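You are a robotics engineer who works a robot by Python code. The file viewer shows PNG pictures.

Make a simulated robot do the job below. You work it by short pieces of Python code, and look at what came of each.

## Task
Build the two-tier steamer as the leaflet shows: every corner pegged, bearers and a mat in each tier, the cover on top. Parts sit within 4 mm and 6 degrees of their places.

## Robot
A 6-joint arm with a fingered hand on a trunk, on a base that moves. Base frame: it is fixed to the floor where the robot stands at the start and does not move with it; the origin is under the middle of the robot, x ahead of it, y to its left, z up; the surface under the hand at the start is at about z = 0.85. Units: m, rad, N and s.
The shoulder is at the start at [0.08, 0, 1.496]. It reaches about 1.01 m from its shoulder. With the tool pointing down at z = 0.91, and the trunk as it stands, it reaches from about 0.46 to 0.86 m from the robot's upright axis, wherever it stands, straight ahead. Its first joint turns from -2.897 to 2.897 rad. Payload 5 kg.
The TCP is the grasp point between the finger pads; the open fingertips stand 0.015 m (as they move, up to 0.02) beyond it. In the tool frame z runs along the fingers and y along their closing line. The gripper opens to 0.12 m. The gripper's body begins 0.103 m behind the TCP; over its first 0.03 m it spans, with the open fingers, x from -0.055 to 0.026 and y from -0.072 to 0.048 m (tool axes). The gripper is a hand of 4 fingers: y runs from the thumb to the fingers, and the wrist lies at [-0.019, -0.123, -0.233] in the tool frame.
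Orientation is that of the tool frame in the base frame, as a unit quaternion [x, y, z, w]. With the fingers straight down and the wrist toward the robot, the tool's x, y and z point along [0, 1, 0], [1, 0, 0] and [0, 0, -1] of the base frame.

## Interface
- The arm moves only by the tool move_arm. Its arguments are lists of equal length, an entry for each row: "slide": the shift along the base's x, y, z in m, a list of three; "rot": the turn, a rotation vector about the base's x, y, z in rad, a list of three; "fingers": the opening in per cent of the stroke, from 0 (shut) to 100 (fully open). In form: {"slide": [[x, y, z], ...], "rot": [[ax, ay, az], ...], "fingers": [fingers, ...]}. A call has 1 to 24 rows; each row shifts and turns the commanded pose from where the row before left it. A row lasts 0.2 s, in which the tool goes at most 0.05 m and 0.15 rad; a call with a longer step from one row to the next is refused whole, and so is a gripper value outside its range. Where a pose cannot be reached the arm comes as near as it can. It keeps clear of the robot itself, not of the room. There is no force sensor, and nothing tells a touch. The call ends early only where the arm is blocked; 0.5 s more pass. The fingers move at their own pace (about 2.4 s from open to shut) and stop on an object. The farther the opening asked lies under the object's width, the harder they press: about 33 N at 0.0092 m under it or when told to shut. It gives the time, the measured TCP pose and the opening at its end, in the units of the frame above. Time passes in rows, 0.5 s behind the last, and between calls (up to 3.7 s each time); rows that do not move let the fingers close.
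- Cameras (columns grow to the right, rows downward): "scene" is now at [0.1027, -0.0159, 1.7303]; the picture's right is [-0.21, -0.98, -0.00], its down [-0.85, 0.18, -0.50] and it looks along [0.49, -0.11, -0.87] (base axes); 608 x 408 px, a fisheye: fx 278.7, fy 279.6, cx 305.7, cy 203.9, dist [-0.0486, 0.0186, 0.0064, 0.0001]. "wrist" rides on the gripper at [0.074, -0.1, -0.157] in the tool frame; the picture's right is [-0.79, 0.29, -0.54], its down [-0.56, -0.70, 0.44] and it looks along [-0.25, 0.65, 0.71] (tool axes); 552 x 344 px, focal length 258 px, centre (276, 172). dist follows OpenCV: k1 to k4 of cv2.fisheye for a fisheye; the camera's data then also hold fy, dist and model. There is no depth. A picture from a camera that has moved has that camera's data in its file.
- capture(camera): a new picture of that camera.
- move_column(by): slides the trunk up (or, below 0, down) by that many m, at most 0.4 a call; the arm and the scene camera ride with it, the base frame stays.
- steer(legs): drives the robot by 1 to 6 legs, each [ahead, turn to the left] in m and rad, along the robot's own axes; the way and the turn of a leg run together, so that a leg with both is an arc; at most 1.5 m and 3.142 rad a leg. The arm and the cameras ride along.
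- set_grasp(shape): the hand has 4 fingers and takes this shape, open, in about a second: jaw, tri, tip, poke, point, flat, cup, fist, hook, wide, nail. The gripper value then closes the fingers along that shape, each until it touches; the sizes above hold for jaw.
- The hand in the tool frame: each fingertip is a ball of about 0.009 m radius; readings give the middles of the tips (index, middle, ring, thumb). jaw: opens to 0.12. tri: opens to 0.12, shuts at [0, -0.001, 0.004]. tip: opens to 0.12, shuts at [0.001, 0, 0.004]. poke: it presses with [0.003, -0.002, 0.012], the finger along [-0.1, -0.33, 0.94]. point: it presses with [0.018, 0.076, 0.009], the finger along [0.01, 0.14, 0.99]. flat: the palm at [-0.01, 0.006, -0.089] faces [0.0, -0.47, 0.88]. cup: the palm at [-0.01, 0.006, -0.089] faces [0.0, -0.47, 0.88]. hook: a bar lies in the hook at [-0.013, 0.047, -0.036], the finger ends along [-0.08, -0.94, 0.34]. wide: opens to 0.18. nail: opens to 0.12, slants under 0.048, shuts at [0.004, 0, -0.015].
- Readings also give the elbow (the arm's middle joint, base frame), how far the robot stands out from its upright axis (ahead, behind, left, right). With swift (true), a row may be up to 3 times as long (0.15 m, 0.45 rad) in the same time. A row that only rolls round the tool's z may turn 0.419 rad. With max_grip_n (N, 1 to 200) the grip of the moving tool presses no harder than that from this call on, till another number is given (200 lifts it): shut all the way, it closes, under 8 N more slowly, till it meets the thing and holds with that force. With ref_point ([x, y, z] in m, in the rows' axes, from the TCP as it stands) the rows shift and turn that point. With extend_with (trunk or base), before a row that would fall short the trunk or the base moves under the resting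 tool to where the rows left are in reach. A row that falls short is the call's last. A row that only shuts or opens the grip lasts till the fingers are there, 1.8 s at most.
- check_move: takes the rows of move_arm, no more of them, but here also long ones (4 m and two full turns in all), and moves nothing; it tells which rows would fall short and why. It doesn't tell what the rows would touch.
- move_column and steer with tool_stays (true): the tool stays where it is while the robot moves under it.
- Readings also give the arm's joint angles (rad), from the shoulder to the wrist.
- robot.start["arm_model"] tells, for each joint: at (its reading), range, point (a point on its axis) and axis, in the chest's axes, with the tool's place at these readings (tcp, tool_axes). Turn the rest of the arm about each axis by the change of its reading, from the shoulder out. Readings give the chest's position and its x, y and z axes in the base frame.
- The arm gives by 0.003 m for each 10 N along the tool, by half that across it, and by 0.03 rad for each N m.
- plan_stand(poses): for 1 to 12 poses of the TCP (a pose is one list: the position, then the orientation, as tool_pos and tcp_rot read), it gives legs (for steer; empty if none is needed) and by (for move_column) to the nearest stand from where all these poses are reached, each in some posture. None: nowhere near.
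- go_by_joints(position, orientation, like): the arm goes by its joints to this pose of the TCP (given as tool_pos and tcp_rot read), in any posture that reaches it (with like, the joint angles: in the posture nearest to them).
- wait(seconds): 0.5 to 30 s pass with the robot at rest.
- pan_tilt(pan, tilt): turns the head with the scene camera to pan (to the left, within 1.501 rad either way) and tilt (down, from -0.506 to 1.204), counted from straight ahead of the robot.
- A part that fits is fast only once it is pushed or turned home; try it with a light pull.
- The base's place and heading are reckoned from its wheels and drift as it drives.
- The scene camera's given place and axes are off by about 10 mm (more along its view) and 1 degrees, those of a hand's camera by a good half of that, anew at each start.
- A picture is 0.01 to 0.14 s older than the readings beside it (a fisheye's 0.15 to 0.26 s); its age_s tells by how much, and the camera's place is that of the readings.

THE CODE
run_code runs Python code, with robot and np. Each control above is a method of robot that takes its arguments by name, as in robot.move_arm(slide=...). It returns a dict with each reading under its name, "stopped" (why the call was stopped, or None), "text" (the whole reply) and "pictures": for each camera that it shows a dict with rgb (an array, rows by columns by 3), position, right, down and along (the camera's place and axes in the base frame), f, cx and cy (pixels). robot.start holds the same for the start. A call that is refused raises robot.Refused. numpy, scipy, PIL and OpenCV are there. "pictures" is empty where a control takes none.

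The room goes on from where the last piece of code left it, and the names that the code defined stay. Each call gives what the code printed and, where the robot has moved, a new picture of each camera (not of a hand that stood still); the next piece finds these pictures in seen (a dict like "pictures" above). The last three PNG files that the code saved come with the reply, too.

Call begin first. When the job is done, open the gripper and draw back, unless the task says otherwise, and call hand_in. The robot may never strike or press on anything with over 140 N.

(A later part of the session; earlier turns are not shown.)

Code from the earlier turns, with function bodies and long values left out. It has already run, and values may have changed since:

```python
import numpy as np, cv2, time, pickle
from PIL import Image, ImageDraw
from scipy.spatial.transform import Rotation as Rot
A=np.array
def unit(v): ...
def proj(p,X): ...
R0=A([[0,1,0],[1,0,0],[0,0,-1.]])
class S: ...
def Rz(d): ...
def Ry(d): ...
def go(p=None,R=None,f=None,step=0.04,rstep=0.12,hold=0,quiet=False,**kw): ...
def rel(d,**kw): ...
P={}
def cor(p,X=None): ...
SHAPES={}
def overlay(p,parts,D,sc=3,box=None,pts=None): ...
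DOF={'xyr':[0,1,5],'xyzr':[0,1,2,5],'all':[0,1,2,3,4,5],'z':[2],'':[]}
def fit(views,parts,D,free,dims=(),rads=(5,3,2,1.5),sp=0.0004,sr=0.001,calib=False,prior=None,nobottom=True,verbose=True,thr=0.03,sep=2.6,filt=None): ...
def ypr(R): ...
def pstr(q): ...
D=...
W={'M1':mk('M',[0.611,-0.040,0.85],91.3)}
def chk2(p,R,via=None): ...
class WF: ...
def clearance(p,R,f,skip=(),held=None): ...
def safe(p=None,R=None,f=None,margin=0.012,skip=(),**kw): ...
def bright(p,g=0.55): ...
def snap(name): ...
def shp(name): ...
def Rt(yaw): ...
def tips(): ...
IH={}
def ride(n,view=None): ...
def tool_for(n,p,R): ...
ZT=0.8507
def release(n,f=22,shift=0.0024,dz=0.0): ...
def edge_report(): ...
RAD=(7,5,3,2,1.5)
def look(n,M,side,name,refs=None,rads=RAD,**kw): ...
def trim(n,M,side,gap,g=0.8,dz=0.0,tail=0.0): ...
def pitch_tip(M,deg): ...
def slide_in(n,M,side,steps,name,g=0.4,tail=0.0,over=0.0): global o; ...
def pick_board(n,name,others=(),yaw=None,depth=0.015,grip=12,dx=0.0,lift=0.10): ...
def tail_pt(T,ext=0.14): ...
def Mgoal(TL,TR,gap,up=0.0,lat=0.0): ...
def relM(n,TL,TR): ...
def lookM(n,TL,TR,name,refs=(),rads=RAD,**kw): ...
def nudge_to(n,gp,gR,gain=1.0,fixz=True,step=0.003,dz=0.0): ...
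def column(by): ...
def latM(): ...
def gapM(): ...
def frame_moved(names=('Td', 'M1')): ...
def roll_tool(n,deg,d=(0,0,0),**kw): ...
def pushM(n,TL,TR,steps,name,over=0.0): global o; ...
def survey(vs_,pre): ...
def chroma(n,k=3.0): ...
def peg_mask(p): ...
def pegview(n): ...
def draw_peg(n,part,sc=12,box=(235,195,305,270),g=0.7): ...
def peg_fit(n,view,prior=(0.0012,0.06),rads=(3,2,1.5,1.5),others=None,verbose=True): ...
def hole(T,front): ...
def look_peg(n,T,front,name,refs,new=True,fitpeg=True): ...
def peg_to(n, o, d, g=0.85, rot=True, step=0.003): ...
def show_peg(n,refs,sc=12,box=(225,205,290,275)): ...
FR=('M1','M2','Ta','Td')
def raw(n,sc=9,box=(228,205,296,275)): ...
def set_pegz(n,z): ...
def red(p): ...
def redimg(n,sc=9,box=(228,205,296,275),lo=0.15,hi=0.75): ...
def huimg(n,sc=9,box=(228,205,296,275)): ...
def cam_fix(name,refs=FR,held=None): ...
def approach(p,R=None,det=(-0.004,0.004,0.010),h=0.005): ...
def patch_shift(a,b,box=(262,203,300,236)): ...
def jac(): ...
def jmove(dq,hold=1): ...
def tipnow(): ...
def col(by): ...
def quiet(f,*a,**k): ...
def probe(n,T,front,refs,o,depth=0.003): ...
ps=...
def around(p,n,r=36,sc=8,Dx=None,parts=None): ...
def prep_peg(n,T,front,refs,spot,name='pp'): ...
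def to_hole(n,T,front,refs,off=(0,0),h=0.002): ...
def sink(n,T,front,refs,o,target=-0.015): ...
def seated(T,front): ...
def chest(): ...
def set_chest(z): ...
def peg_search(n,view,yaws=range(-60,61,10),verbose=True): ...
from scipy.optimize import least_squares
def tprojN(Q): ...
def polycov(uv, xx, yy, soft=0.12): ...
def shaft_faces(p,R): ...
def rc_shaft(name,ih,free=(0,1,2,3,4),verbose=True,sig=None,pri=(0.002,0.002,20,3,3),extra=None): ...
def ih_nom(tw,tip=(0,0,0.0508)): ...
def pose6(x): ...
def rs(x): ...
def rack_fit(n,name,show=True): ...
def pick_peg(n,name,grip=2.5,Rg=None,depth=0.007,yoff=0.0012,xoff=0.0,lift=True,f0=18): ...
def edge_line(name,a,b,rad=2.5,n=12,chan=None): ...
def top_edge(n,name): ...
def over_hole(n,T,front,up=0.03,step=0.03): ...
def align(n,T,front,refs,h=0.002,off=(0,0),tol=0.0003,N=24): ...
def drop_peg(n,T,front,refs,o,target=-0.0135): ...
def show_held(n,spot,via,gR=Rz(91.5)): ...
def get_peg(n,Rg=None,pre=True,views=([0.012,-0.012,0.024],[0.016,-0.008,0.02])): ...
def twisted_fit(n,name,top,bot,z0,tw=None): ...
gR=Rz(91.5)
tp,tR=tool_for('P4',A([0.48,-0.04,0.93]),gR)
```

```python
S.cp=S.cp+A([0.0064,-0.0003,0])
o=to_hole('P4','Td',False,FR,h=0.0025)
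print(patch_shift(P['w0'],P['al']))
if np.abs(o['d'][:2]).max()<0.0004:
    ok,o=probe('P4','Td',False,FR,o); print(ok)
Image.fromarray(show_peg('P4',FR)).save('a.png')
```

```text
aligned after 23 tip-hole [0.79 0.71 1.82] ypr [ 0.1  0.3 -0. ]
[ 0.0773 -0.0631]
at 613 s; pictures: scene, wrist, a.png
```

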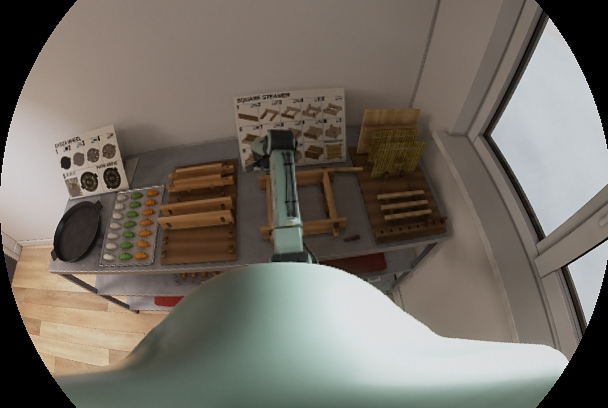

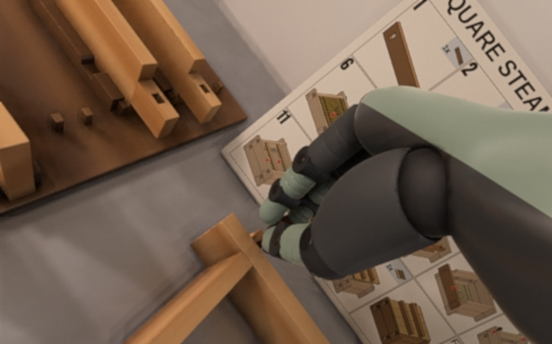

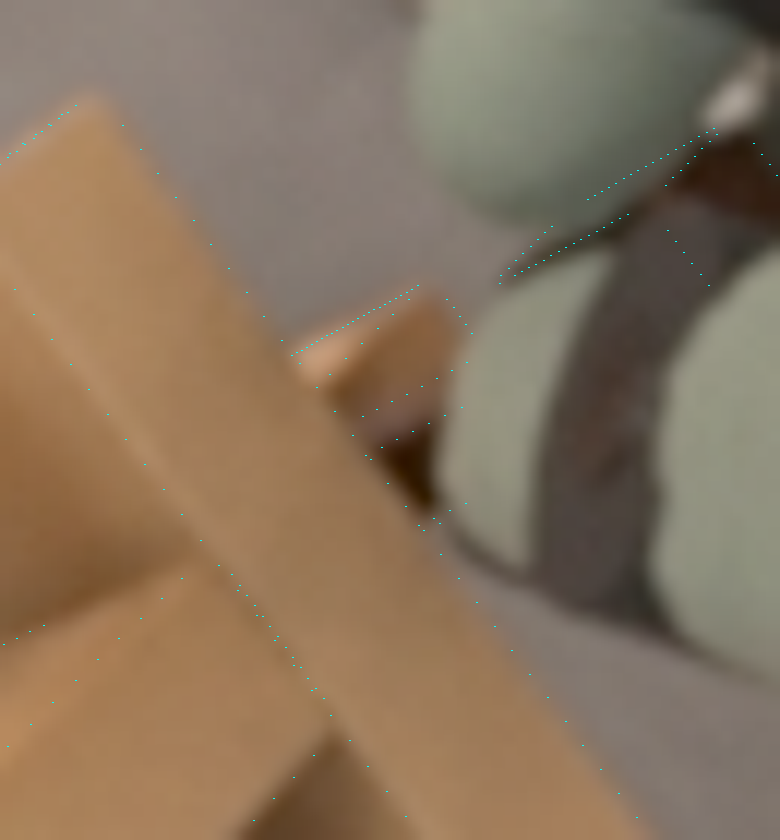

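```python
rng=np.random.default_rng(1)
def align(n,T,front,refs,h=0.0025,off=(0,0),tol=0.00033,N=30,log=False):
    o=quiet(look_peg,n,T,front,'al',refs,fitpeg=False); hist=[]
    for i in range(N):
        e=o['d'][:2]-A(off); dz=o['d'][2]-h
        if log: print('    ',i,np.round(o['d']*1e3,2),np.round(S.cp*1e3,2))
        if np.abs(e).max()<tol and -0.0015<dz<0.002: break
        hist.append(np.r_[o['Rm'].T@S.cp-np.r_[e,dz]])
        if np.abs(np.r_[e,dz]).max()>0.0025: hist=hist[-1:]
        tgt=np.mean(hist[-8:],0)+(np.r_[rng.normal(0,0.0002,2),rng.normal(0,0.0004)] if len(hist)>3 else 0)
        go(o['Rm']@tgt,step=0.003,hold=1,quiet=True)
        o=quiet(look_peg,n,T,front,'al',refs,fitpeg=False)
    print('   aligned after',i,'tip-hole',np.round(o['d']*1e3,2),'ypr',np.round(o['a'],1)); return o
o=align('P4','Td',False,FR,log=True)
print(patch_shift(P['w0'],P['al']))
if np.abs(o['d'][:2]).max()<0.00036:
    ok,o=probe('P4','Td',False,FR,o); print(ok)
Image.fromarray(show_peg('P4',FR)).save('a.png')
```

```text
0 [0.95 0.6  1.58] [624.32  70.34 954.37]
     1 [-0.2  -0.59  1.97] [623.38  69.72 955.29]
     2 [-0.24 -0.58  1.5 ] [623.47  70.01 955.55]
     3 [-0.03 -0.34  2.66] [623.55  70.21 955.88]
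     4 [-0.49 -0.07  3.99] [623.62  70.46 955.98]
     5 [-0.65  0.94  3.85] [623.4   70.52 955.75]
     6 [-0.87  1.03  3.61] [623.62  70.33 955.52]
     7 [0.48 0.69 2.55] [623.9   70.1  955.46]
     8 [ 0.56 -0.29  2.86] [623.65  69.97 955.07]
     9 [0.54 0.62 2.55] [623.87  70.08 955.07]
     10 [0.39 0.71 3.08] [623.57  69.91 955.09]
     11 [0.34 0.71 3.14] [623.61  70.04 955.24]
     12 [-0.59 -0.82  3.1 ] [623.1   69.24 954.62]
     13 [-0.04  0.08  3.11] [623.49  69.61 954.72]
   aligned after 13 tip-hole [-0.04  0.08  3.11] ypr [ 0.1  0.2 -0. ]
[ 0.03  -0.024]
   down: tip-hole [ 0.72 -0.67 -1.32] shift [ 0.04 -0.02] w 0.0002
   down: tip-hole [-0.21 -0.46 -1.83] shift [-0.01 -0.01] w 0.0002
   down: tip-hole [ 0.32 -0.62 -3.7 ] shift [ 0.05 -0.06] w 0.0002
True
at 623 s; pictures: scene, wrist, a.png
```

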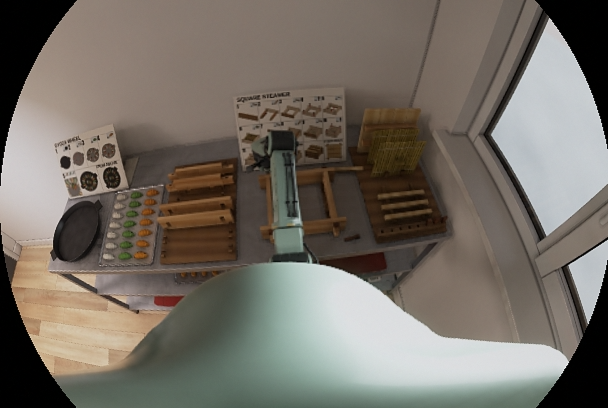

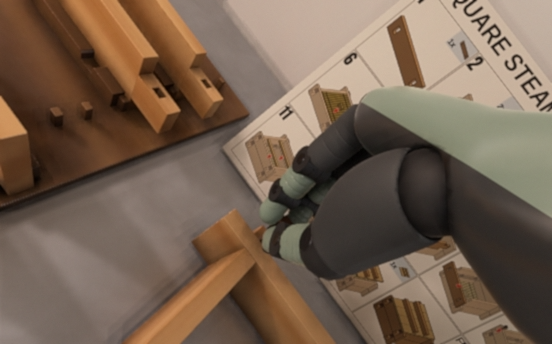

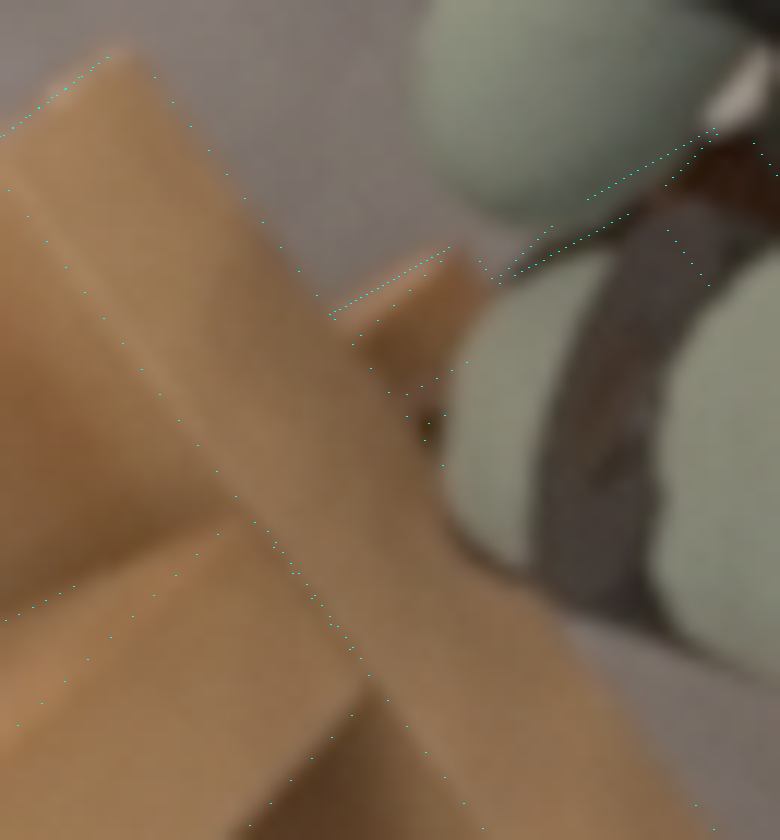

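```python
drop_peg('P4','Td',False,FR,o)
safe(A([0.68,0.03,1.0]),Rt(0),hold=2,quiet=True,margin=0.004)
snap('t1')
PG=('P1','P2','P3','P4')
q=fit([cor('t1')],{k:W[k] for k in FR+PG},D,{k:'' for k in FR},rads=RAD,sp=0.001,sr=0.0012,verbose=False)[0]
u=proj(q,W['P4']['p']+[0,0,0.04]); print(u)
Image.fromarray(overlay(bright(q,0.8),{k:W[k] for k in FR+PG},D,8,(int(u[0])-60,int(u[1])-60,int(u[0])+60,min(344,int(u[1])+50)))).save('a.png')
```

```text
sink: tip-hole [-0.39 -0.18 -6.93] shift [ 0.03 -0.07] lowest tip over board 9.4
   sink: tip-hole [  0.43  -0.4  -11.11] shift [ 0.01 -0.06] lowest tip over board 4.8
   sink: tip-hole [ -0.74  -0.35 -13.89] shift [ 0.11 -0.12] lowest tip over board 2.6
[162.5649 297.506 ]
at 629 s; pictures: scene, wrist, a.png
```

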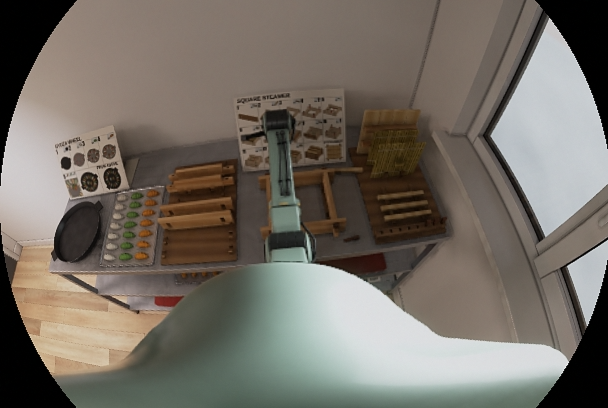

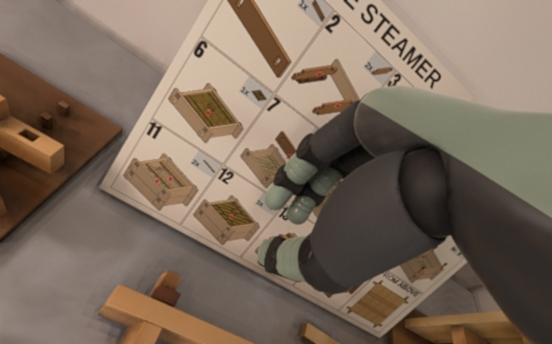

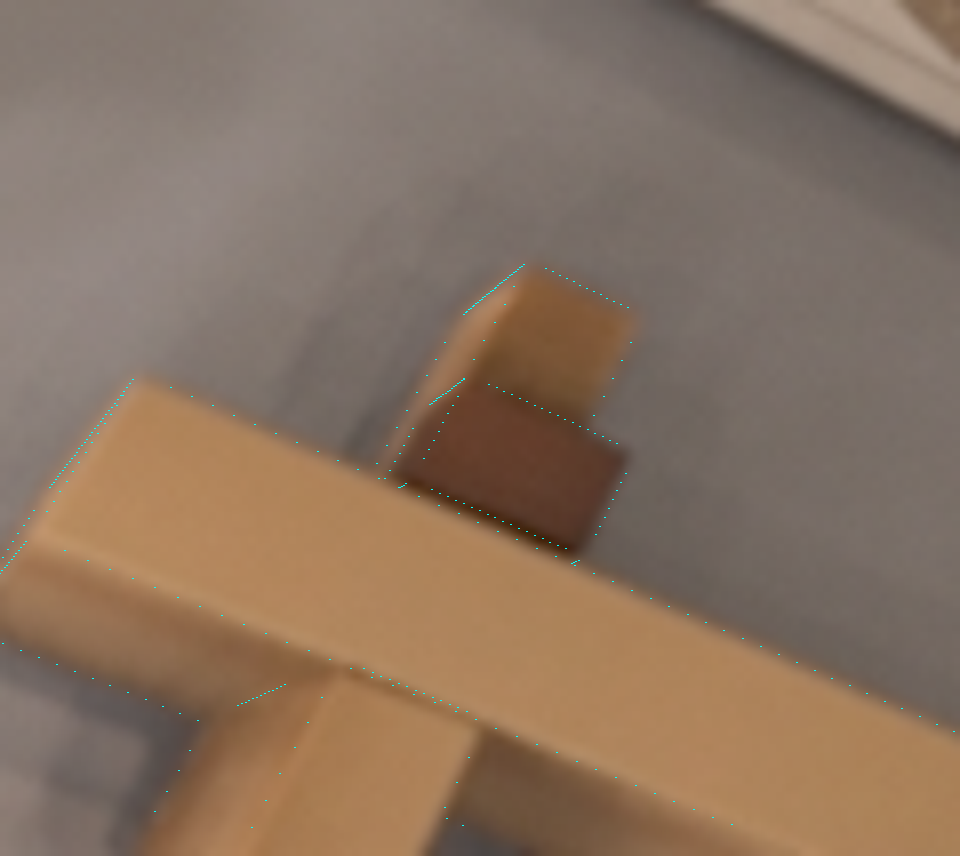

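```python
safe(A([0.45,0.0,1.15]),Rt(0),hold=1,quiet=True)
cam=A(seen['scene']['position']); print(cam)
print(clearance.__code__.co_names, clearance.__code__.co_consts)
for p in ([0.36,0.10,1.36],[0.40,0.10,1.30],[0.33,0.08,1.42]):
    p=A(p); x=unit(cam-p); z=unit(np.cross(x,np.cross(A([0,1.,0]),x))); y=np.cross(z,x); R=np.c_[x,y,z]
    print(p,np.round(R,2).tolist(),chk2(p,R))
```

```text
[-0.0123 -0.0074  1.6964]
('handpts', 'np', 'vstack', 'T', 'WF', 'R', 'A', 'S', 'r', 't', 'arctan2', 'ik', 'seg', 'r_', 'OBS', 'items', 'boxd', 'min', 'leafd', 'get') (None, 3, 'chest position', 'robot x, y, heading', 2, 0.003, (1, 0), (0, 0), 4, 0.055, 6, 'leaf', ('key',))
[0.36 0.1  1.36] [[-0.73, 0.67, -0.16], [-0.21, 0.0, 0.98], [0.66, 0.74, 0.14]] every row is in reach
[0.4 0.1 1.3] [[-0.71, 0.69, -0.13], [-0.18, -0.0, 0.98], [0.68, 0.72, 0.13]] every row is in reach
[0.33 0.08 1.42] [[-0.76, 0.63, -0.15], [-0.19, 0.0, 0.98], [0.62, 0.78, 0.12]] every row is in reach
at 632 s; pictures: scene, wrist
```

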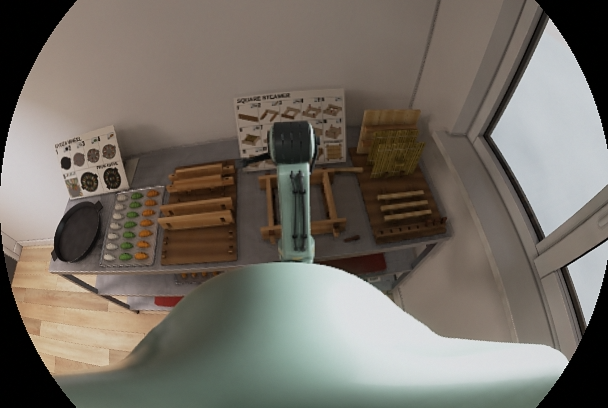

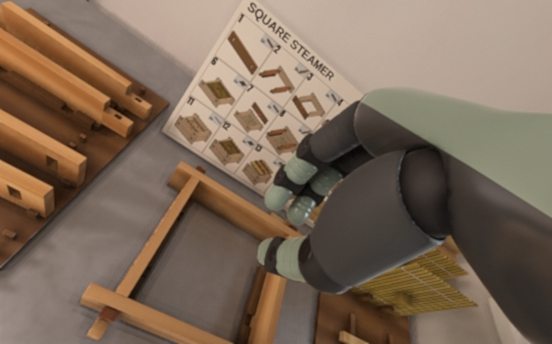

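```python
p=A([0.33,0.08,1.42]); x=unit(cam-(p+[0,-0.05,0])); z=unit(np.cross(x,np.cross(A([0,1.,0]),x))); y=np.cross(z,x); Rs=np.c_[x,y,z]
safe(p,Rs,f=13,hold=2,max_grip_n=8)
robot.pan_tilt(pan=0.1,tilt=0.65)
def side_profile(name):
    s=robot.capture(camera='scene'); q=s['pictures']['scene']; P[name]=dict(q); P[name]['ft']=S.ft.copy(); P[name]['tp']=S.p.copy(); P[name]['tR']=S.R.copy()
    return P[name]
q=side_profile('hs1'); print({k:v for k,v in q.items() if k!='rgb'})
```

```text
t 635.4 p [0.3297 0.0789 1.4211] err mm [-0.3 -1.1  1.1] rot err deg [ 0.19 -0.14 -0.2 ] w 0.0143
{'position': array([0.0088, 0.0101, 1.7275]), 'right': array([ 0.102 , -0.9948,  0.    ]), 'down': array([-0.6016, -0.0617, -0.7964]), 'along': array([ 0.7922,  0.0813, -0.6048]), 'f': 278.7, 'cx': 305.7, 'cy': 203.9, 'fy': 279.6, 'dist': array([-0.0486,  0.0186,  0.0064,  0.0001]), 'model': 'fisheye', 'age_s': 0.219, 'ft': array([[ 0.0116,  0.0174,  0.0046],
       [-0.0112,  0.0175,  0.0041],
       [-0.0326, -0.0077, -0.0641],
       [ 0.0003, -0.0189,  0.0031]]), 'tp': array([0.3297, 0.0789, 1.4211]), 'tR': array([[-0.7771,  0.6263, -0.0625],
       [-0.0841, -0.0049,  0.9964],
       [ 0.6238,  0.7796,  0.0564]])}
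at 637 s; pictures: scene, wrist
```

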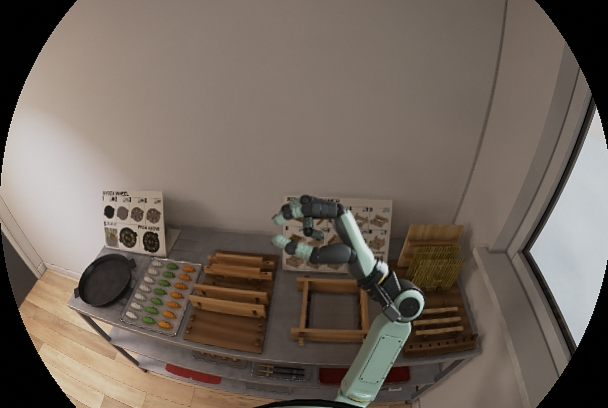

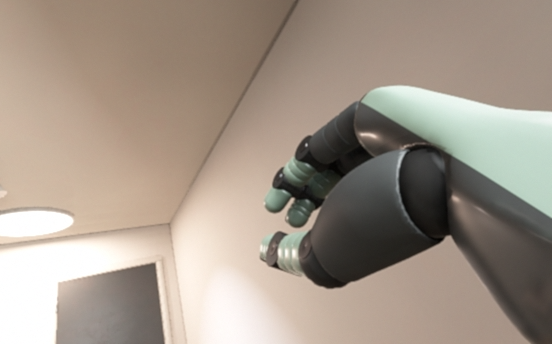

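```python
cam=A(q['position'])
p=A([0.34,0.08,1.54]); x=unit(cam-(p+[0,-0.04,0])); z=unit(np.cross(x,np.cross(A([0,1.,0]),x))); y=np.cross(z,x); Rs=np.c_[x,y,z]
safe(p,Rs,f=13,hold=3)
def fproj(q,Q):
    v=(Q-q['position'])@np.c_[q['right'],q['down'],q['along']]; r=np.hypot(v[...,0],v[...,1]); th=np.arctan2(r,v[...,2]); k=q['dist']
    td=th*(1+k[0]*th**2+k[1]*th**4+k[2]*th**6+k[3]*th**8); return np.stack([q['cx']+q['f']*td*v[...,0]/r,q['cy']+q['fy']*td*v[...,1]/r],-1)
def prof_img(q,sc=5,x0=0.006):
    yy,zz=np.meshgrid(np.arange(-0.10,0.10,0.001/sc),np.arange(-0.15,0.03,0.001/sc)); Q=np.stack([np.full_like(yy,x0),yy,zz],-1)@q['tR'].T+q['tp']; U=fproj(q,Q).astype(np.float32)
    im=Image.fromarray(cv2.remap((255*(q['rgb']/255.)**0.7).astype(np.uint8),U[...,0],U[...,1],cv2.INTER_CUBIC)); d=ImageDraw.Draw(im)
    for y in range(-100,100,10):
        for z in range(-150,30,10):
            u,v=(y+100)*sc,(z+150)*sc; r=3 if (y%50==0 and z%50==0) else 1; d.ellipse((u-r,v-r,u+r,v+r),fill=(255,0,0))
    for t in q['ft'][[0,3]]*1e3:
        u,v=(t[1]+100)*sc,(t[2]+150)*sc; r=9*sc; d.ellipse((u-r,v-r,u+r,v+r),outline=(0,0,255))
    return im
q=side_profile('hs1'); prof_img(q).save('a.png')
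```

```text
t 638.2 p [0.3407 0.0791 1.5436] err mm [ 0.7 -0.9  3.6] rot err deg [0.29 0.08 0.21] w 0.0142
at 638 s; pictures: scene, wrist, a.png
```

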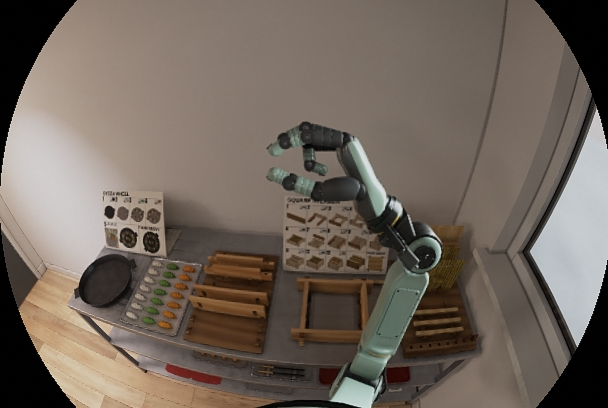

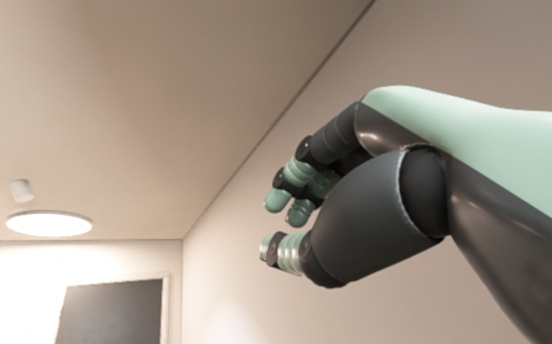

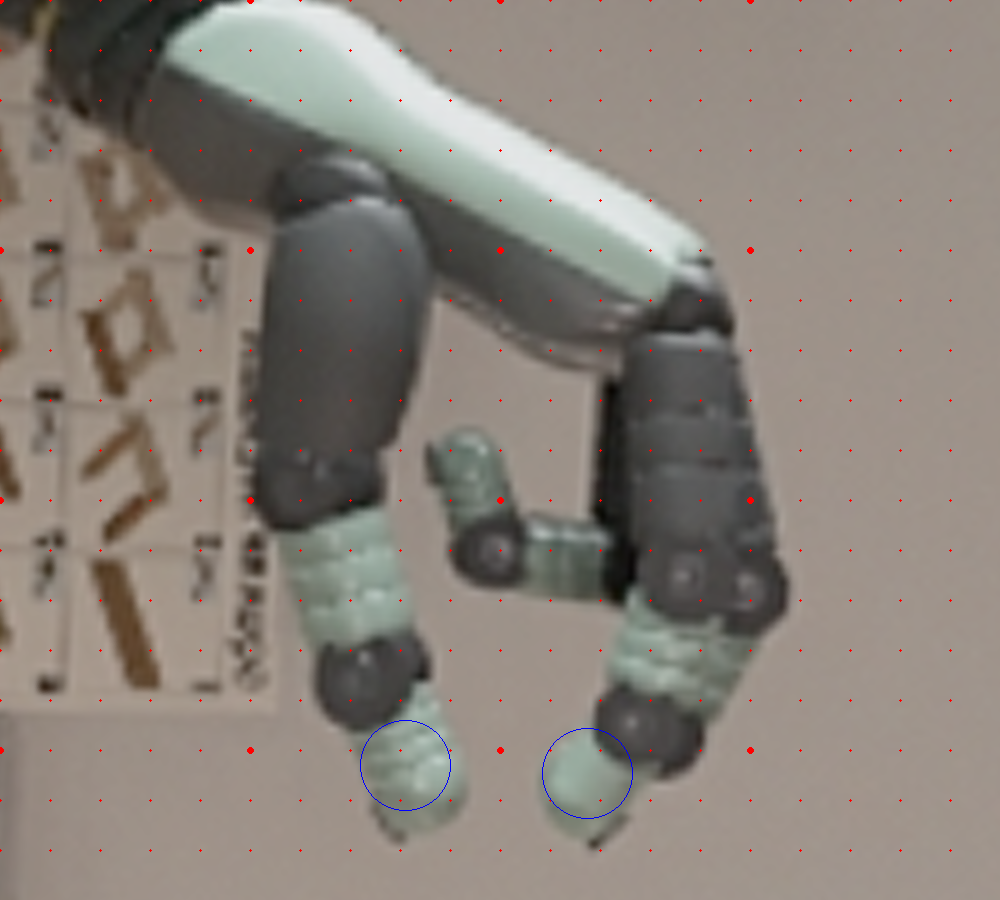

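```python
ims=[]
go(f=20,hold=3,quiet=True); ims.append(prof_img(side_profile('hs2'),sc=4))
shp('tip'); go(f=13,hold=5,quiet=True); print(S.w,S.ft); ims.append(prof_img(side_profile('hs3'),sc=4))
go(f=20,hold=3,quiet=True); ims.append(prof_img(side_profile('hs4'),sc=4))
shp('nail'); go(f=13,hold=5,quiet=True); print(S.w,S.ft); ims.append(prof_img(side_profile('hs5'),sc=4))
a=[np.asarray(i)[120:,100:700] for i in ims]
Image.fromarray(np.vstack([np.hstack(a[:2]),np.hstack(a[2:])])).save('a.png')
```

```text
0.0152 [[ 0.0019  0.0158  0.0056]
 [-0.0119 -0.0041 -0.0557]
 [-0.0326 -0.0077 -0.0641]
 [-0.0005 -0.0187  0.0037]]
0.0158 [[ 0.0047  0.0172 -0.0155]
 [-0.011  -0.0037 -0.0547]
 [-0.0326 -0.0077 -0.0641]
 [ 0.003  -0.0184 -0.0168]]
at 649 s; pictures: scene, wrist, a.png
```

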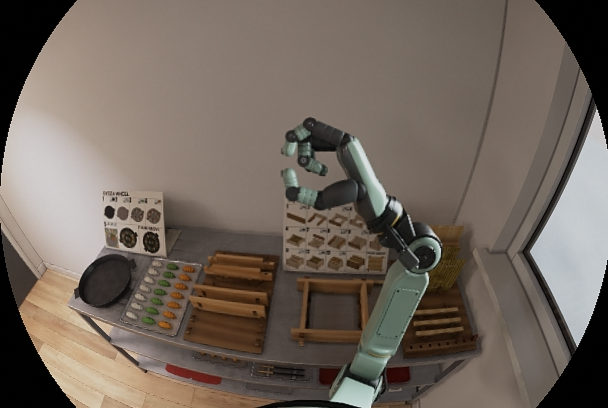

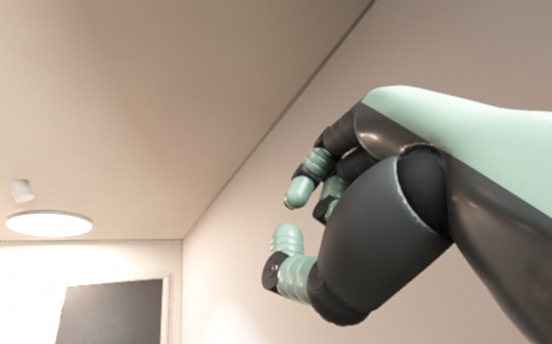

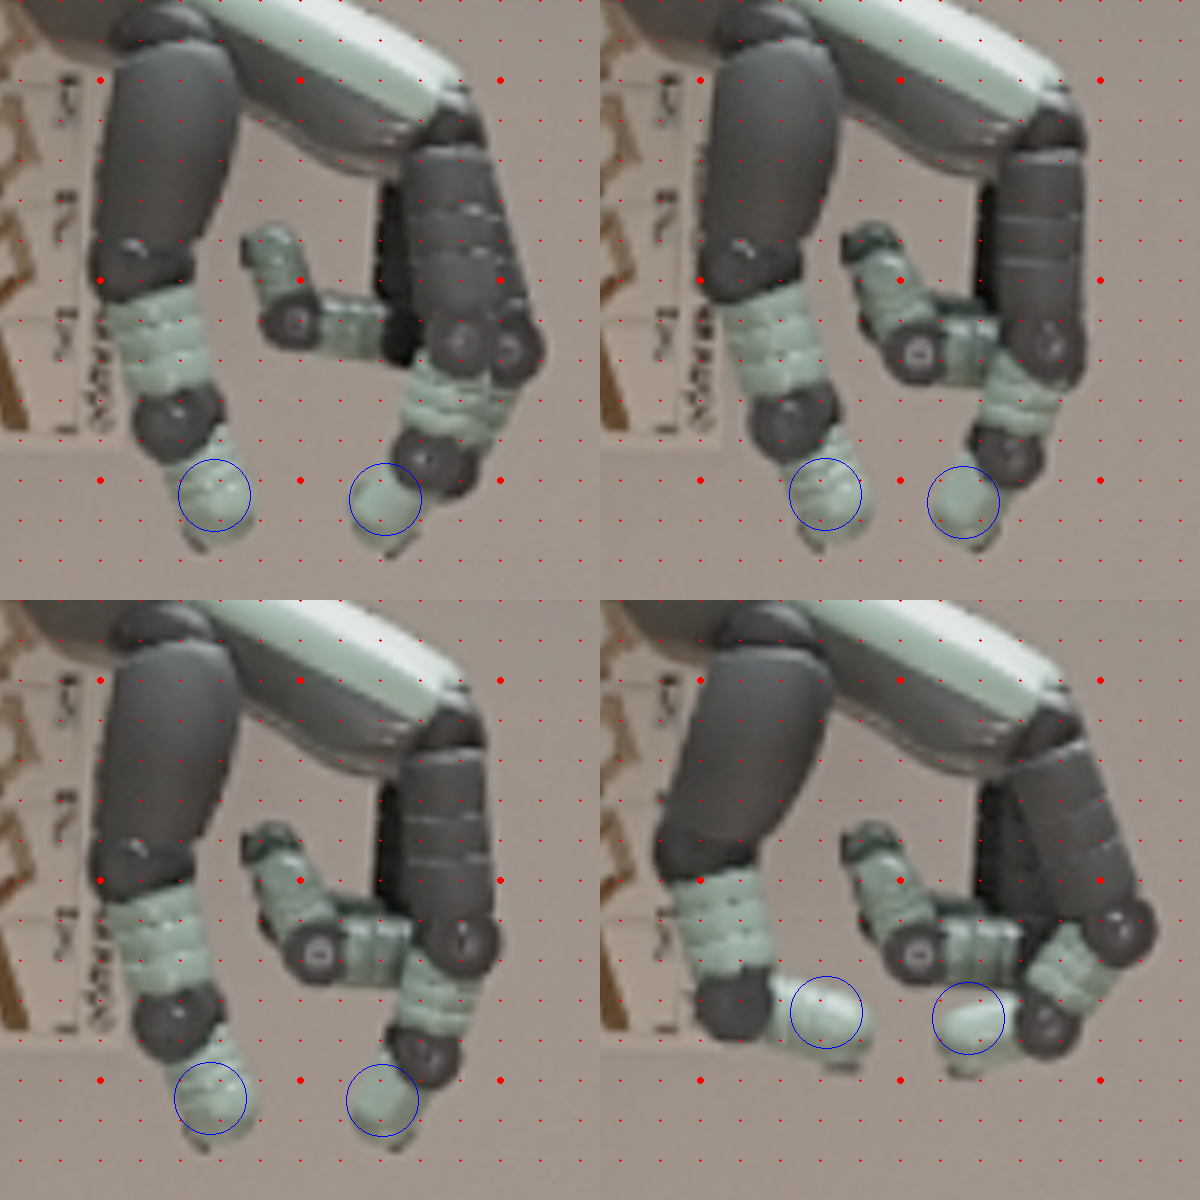

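```python
shp('tip'); go(f=24,hold=2,quiet=True)
safe(A([0.45,0.0,1.17]),Rt(0),hold=2)
robot.pan_tilt(pan=-0.1,tilt=1.0)
print(pstr if 0 else '',{k:(np.round(W[k]['p']*1e3,1),np.round(ypr(W[k]['R']),1)) for k in ['B1','B2','B3','B4']})
print(SHAPES['B'](D), SHAPES['T'](D))
vs=[]
for i,(p,y) in enumerate([([0.66,-0.22,1.02],0),([0.69,-0.24,0.99],0),([0.66,-0.17,1.0],-30)]):
    safe(A(p),Rt(y),hold=2,quiet=True,margin=0.008); snap('b%d'%i); vs.append(cor('b%d'%i))
Wb={k:W[k] for k in FR+PG+('B2',)}
ps=fit(vs,Wb,D,{**{k:'' for k in FR},'B2':'all'},rads=RAD,sp=0.001,sr=0.0012)
Image.fromarray(np.vstack([overlay(bright(p,0.8),Wb,D,3,(60,170,420,344)) for p in ps])).save('a.png')
```

```text
Traceback (most recent call last):
  File "code125", line 2, in <module>
    safe(A([0.45,0.0,1.17]),Rt(0),hold=2)
    ~~~~^^^^^^^^^^^^^^^^^^^^^^^^^^^^^^^^^
RuntimeError: reach: would fall short: row 7, 8 (row 7: joint 5 at its end (1 is at the shoulder); short by 0.042 m and 0.209 rad; the last pose is in reach with the trunk moved by 0.05 m; with extend_with the robot looks for a place from which the rows are in reach)
at 653 s; pictures: scene, wrist
```

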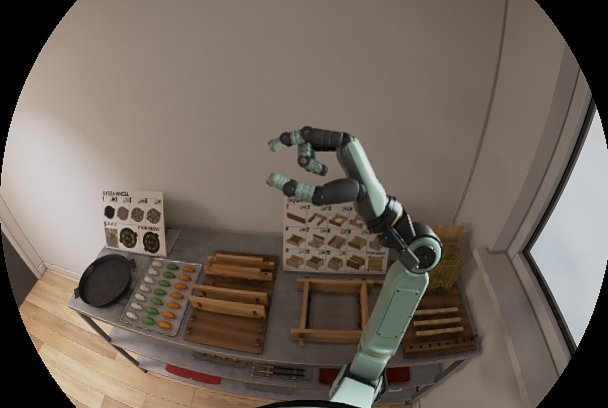

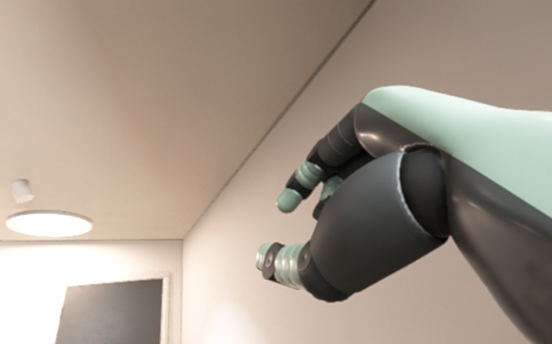

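```python
safe(A([0.35,0.07,1.40]),hold=1,quiet=True)
safe(A([0.48,0.0,1.13]),Rt(0),hold=2)
robot.pan_tilt(pan=-0.1,tilt=1.0)
print({k:(np.round(W[k]['p']*1e3,1),np.round(ypr(W[k]['R']),1)) for k in ['B1','B2','B3','B4']})
print(SHAPES['B'](D), SHAPES['T'](D), Rt(0))
vs=[]
for i,(p,y) in enumerate([([0.66,-0.22,1.02],0),([0.69,-0.24,0.99],0),([0.66,-0.17,1.0],-30)]):
    safe(A(p),Rt(y),hold=2,quiet=True,margin=0.008); snap('b%d'%i); vs.append(cor('b%d'%i))
Wb={k:W[k] for k in FR+PG+('B2',)}
ps=fit(vs,Wb,D,{**{k:'' for k in FR},'B2':'all'},rads=RAD,sp=0.001,sr=0.0012)
Image.fromarray(np.vstack([overlay(bright(p,0.8),Wb,D,3,(60,170,420,344)) for p in ps])).save('a.png')
```

```text
t 657.7 p [ 0.4814 -0.0012  1.1289] err mm [ 1.4 -1.2 -1.1] rot err deg [0.24 0.   0.01] w 0.0307
{'B1': (array([ 511.4, -423.3,  873.1]), array([91.,  0.,  0.])), 'B2': (array([ 663.1, -207.6,  858.4]), array([85.2,  3.2,  0. ])), 'B3': (array([ 424. , -425.7,  873.2]), array([91.5,  0. ,  0. ])), 'B4': (array([ 465.7, -424.7,  873.1]), array([91.5,  0. ,  0. ]))}
Traceback (most recent call last):
  File "code126", line 5, in <module>
    print(SHAPES['B'](D), SHAPES['T'](D), Rt(0))
          ~~~~~~^^^^^
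KeyError: 'B'
at 659 s; pictures: scene, wrist
```

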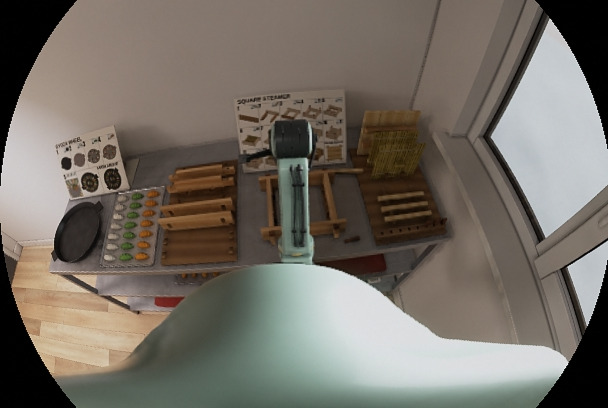

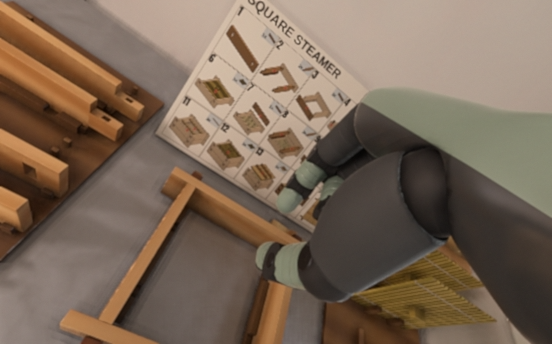

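```python
print(list(SHAPES), W['B2']['kind'], SHAPES[W['B2']['kind']](D), SHAPES[W['Ta']['kind']](D), Rt(0))
vs=[]
for i,(p,y) in enumerate([([0.66,-0.22,1.02],0),([0.69,-0.235,0.99],0),([0.66,-0.17,1.0],-30)]):
    safe(A(p),Rt(y),hold=2,quiet=True,margin=0.008); snap('b%d'%i); vs.append(cor('b%d'%i))
Wb={k:W[k] for k in FR+PG+('B2',)}
ps=fit(vs,Wb,D,{**{k:'' for k in FR},'B2':'all'},rads=RAD,sp=0.001,sr=0.0012)
Image.fromarray(np.vstack([overlay(bright(p,0.8),Wb,D,3,(60,170,420,344)) for p in ps])).save('a.png')
```

```text
Traceback (most recent call last):
  File "code127", line 1, in <module>
    print(list(SHAPES), W['B2']['kind'], SHAPES[W['B2']['kind']](D), SHAPES[W['Ta']['kind']](D), Rt(0))
                                         ~~~~~~^^^^^^^^^^^^^^^^^
KeyError: 'B'
at 659 s; pictures: none, as the robot has not moved
```

```python
print(list(SHAPES), Rt(0))
import types
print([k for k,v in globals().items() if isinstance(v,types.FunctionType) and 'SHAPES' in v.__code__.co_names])
vs=[]
for i,(p,y) in enumerate([([0.66,-0.22,1.02],0),([0.69,-0.235,0.99],0),([0.66,-0.17,1.0],-30)]):
    safe(A(p),Rt(y),hold=2,quiet=True,margin=0.008); snap('b%d'%i); vs.append(cor('b%d'%i))
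Wb={k:W[k] for k in FR+PG+('B2',)}
ps=fit(vs,Wb,D,{**{k:'' for k in FR},'B2':'all'},rads=RAD,sp=0.001,sr=0.0012)
Image.fromarray(np.vstack([overlay(bright(p,0.8),Wb,D,3,(60,170,420,344)) for p in ps])).save('a.png')
```

```text
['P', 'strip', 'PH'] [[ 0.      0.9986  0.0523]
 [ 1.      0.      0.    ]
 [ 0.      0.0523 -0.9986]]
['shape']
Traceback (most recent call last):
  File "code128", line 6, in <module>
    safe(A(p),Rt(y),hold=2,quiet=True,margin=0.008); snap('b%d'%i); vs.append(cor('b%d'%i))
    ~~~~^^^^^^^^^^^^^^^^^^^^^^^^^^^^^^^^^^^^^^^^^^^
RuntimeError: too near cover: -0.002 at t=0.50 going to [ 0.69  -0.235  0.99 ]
at 661 s; pictures: scene, wrist
```

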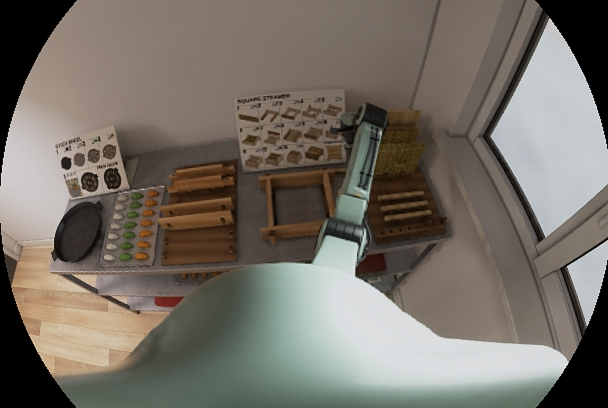

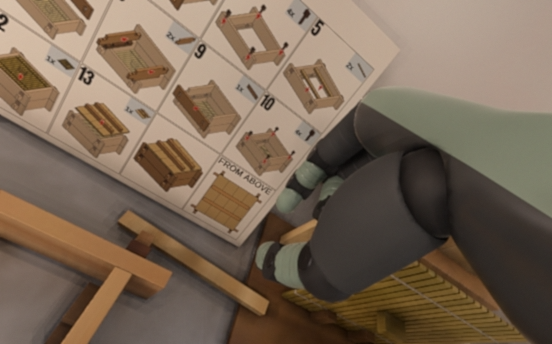

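```python
for i,(p,y) in enumerate([([0.66,-0.20,0.975],0),([0.63,-0.15,1.0],-35)]):
    safe(A(p),Rt(y),hold=2,quiet=True,margin=0.008); snap('b%d'%(i+1)); vs.append(cor('b%d'%(i+1)))
Wb={k:W[k] for k in FR+PG+('B2',)}
D2=dict(D)
ps=fit(vs,Wb,D2,{**{k:'' for k in FR},'B2':'all'},dims=('BL','Bw','Bh'),rads=RAD,sp=0.001,sr=0.0012)
print({k:D2[k] for k in ('BL','Bw','Bh')})
Image.fromarray(np.vstack([overlay(bright(p,0.8),Wb,D2,3,(60,170,420,344)) for p in ps])).save('a.png')
```

```text
fit: n 981 med|e| 0.19 px inl 0.85
   M1 p [614.9 -40.8 850.7] ypr [91.59  0.    0.  ] sd [0. 0. 0.] [0. 0. 0.] n 349
   M2 p [405.4 -46.8 850.7] ypr [91.48  0.    0.  ] sd [0. 0. 0.] [0. 0. 0.] n 0
   Ta p [ 512.8 -148.8  850.7] ypr [1.57 0.   0.  ] sd [0. 0. 0.] [0. 0. 0.] n 301
   Td p [507.3  61.4 850.7] ypr [-178.49    0.      0.  ] sd [0. 0. 0.] [0. 0. 0.] n 0
   B2 p [ 661.9 -209.1  858.9] ypr [84.76  3.06 -4.88] sd [0.7 0.9 4.2] [1.04 2.03 0.38] n 331
   BL=193.8(1.7) Bw=15.5(0.2) Bh=11.0(3.9)
{'BL': np.float64(0.19380151508800045), 'Bw': np.float64(0.01551521141299073), 'Bh': np.float64(0.01100275145067577)}
at 664 s; pictures: scene, wrist, a.png
```

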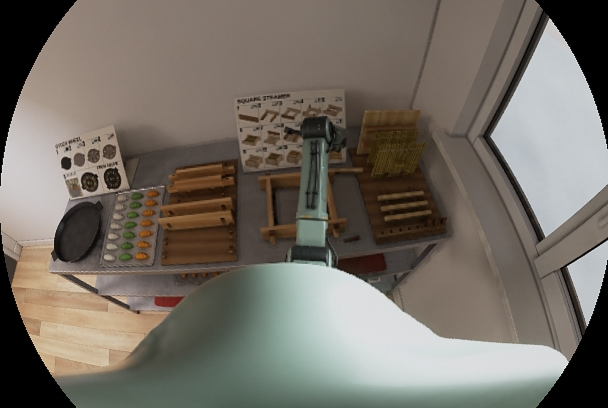

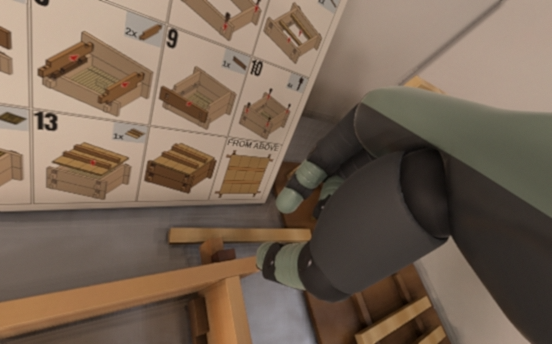

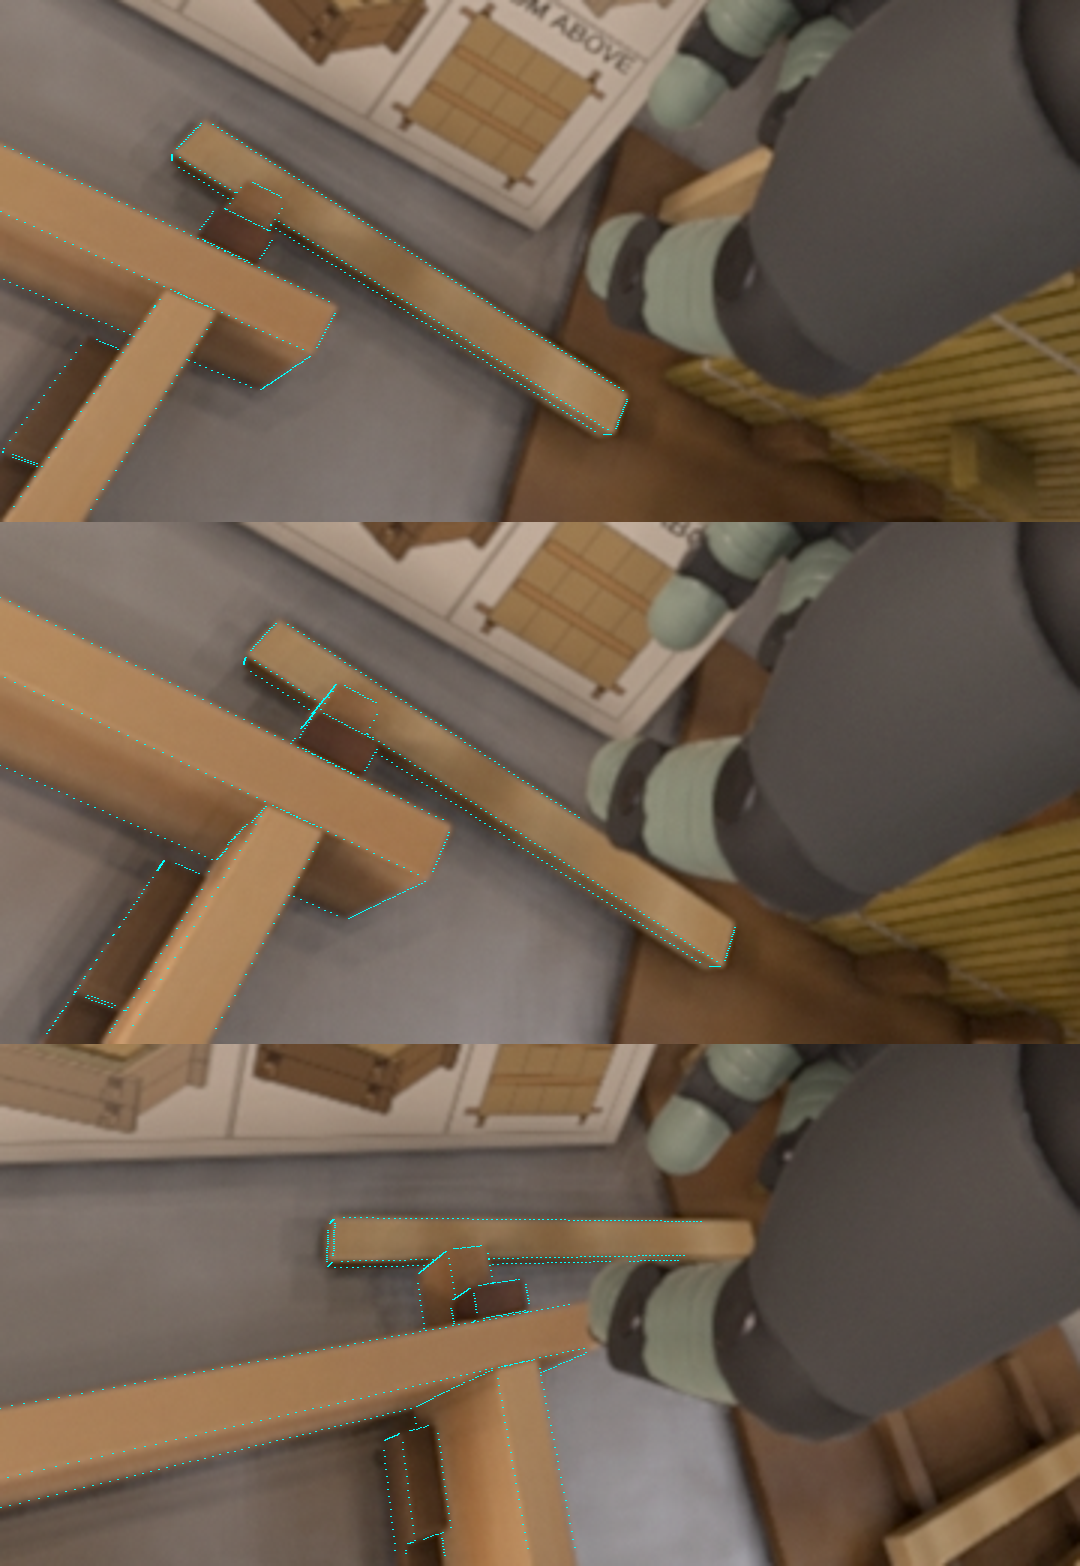

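```python
DOF['xyzpr']=[0,1,2,3,5]
a=ypr(W['B2']['R']); W['B2']['R']=Rz(a[0])@Ry(a[1])
for nb in (True,False):
    D2=dict(D)
    ps=fit(vs,Wb,D2,{**{k:'' for k in FR},'B2':'xyzpr'},dims=('BL','Bw','Bh'),rads=(3,2,1.5),sp=0.001,sr=0.0012,nobottom=nb,verbose=False,sep=2.0)
    b=W['B2']; print(nb,np.round(b['p']*1e3,1),np.round(ypr(b['R']),2),{k:round(D2[k]*1e3,1) for k in ('BL','Bw','Bh')},'left end top over table',(b['p']+b['R']@A([0.097,0,D2['Bh']]))[2]-ZT,np.median(abs(fit.e)))
Image.fromarray(overlay(bright(ps[1],0.7),Wb,D2,8,(130,190,260,290))).save('a.png')
```

```text
True [ 661.5 -209.   857.6] [84.56  3.72 -0.06] {'BL': np.float64(194.2), 'Bw': np.float64(16.0), 'Bh': np.float64(10.9)} left end top over table 0.011521444923055624 0.1752265958347349
False [ 661.7 -208.9  856.4] [84.33  4.24 -0.11] {'BL': np.float64(194.3), 'Bw': np.float64(16.1), 'Bh': np.float64(11.7)} left end top over table 0.010211913452278787 0.1695044595932073
at 664 s; pictures: a.png
```

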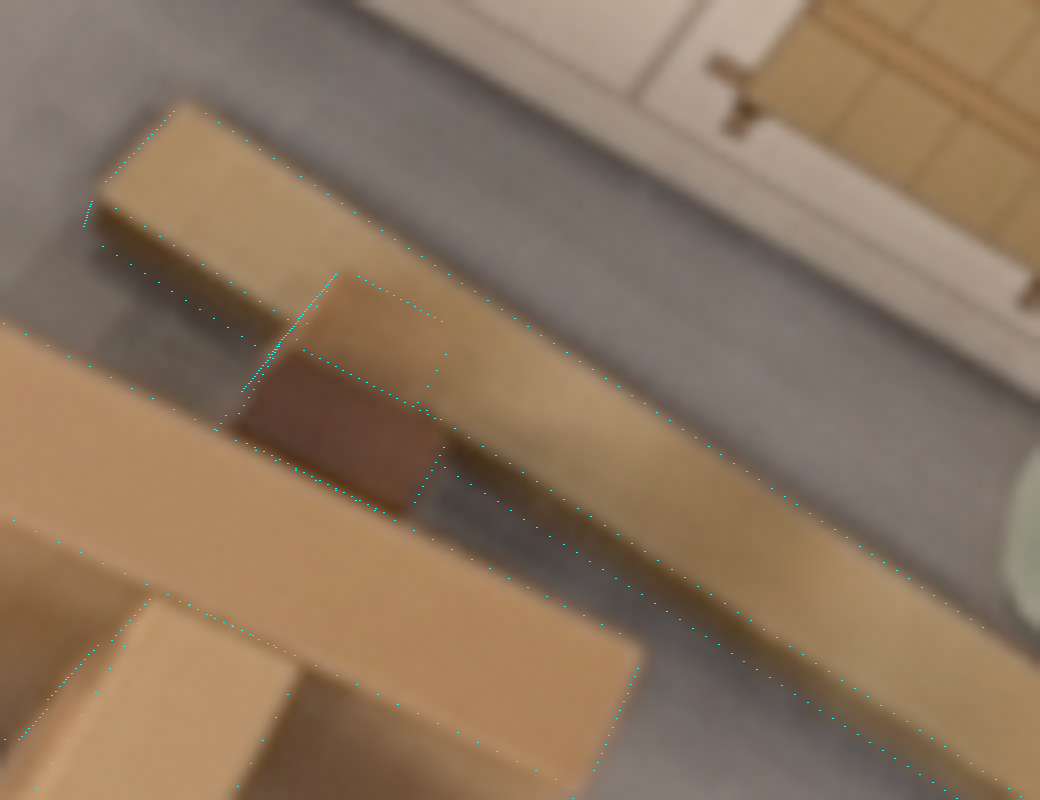

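```python
D['Bh']=0.0105
W['B2']['p']=A([0.6616,-0.2089,0.8577]); W['B2']['R']=Rz(84.5)@Ry(3.7)
def bearer_grasp(n,lean,shape='tip'):
    b=W[n]; R=b['R']@Rz(-90)@Ry(-lean)@R0
    c=A([0.0008,-0.001,0.0046]) if shape=='tip' else A([0.0,-0.0008,0.004])
    return b['p']+b['R']@A([0,0,D['Bh']/2+0.0003])-R@c,R
gp,gR=bearer_grasp('B2',7); print(gp,gR)
safe(gp+[0,0,0.09],gR,f=23,hold=1,quiet=True,margin=0.006,max_grip_n=8)
set_chest(1.42); go(hold=2)
safe(gp+[0,0,0.035],gR,hold=2,margin=0.002,skip=('M1','TR','table'))
snap('b3')
Image.fromarray(overlay(bright(cor('b3'),0.8),Wb,D,4,(150,150,400,344))).save('a.png')
print(tips())
```

```text
[ 0.662  -0.2091  0.868 ] [[ 0.0956  0.9887  0.1152]
 [ 0.9933 -0.0873 -0.0754]
 [-0.0645  0.1216 -0.9905]]
chest [-0.1196, 0.0007, 1.4249] elbow [0.1955, -0.0834, 1.1023]
t 667.3 p [ 0.6614 -0.2081  0.958 ] err mm [-0.6  1.   0. ] rot err deg [ 0.12 -0.16  0.17] w 0.03
t 667.9 p [ 0.6614 -0.2081  0.9581] err mm [0.9 0.  0.4] rot err deg [-0.04 -0.06  0.02] w 0.03
t 668.9 p [ 0.6613 -0.2089  0.9064] err mm [-0.7  0.2  3.4] rot err deg [ 0.12 -0.    0.16] w 0.03
[[ 0.6844 -0.2096  0.9051]
 [ 0.6505 -0.2163  0.9611]
 [ 0.6433 -0.236   0.971 ]
 [ 0.6389 -0.2071  0.8999]]
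at 669 s; pictures: scene, wrist, a.png
```

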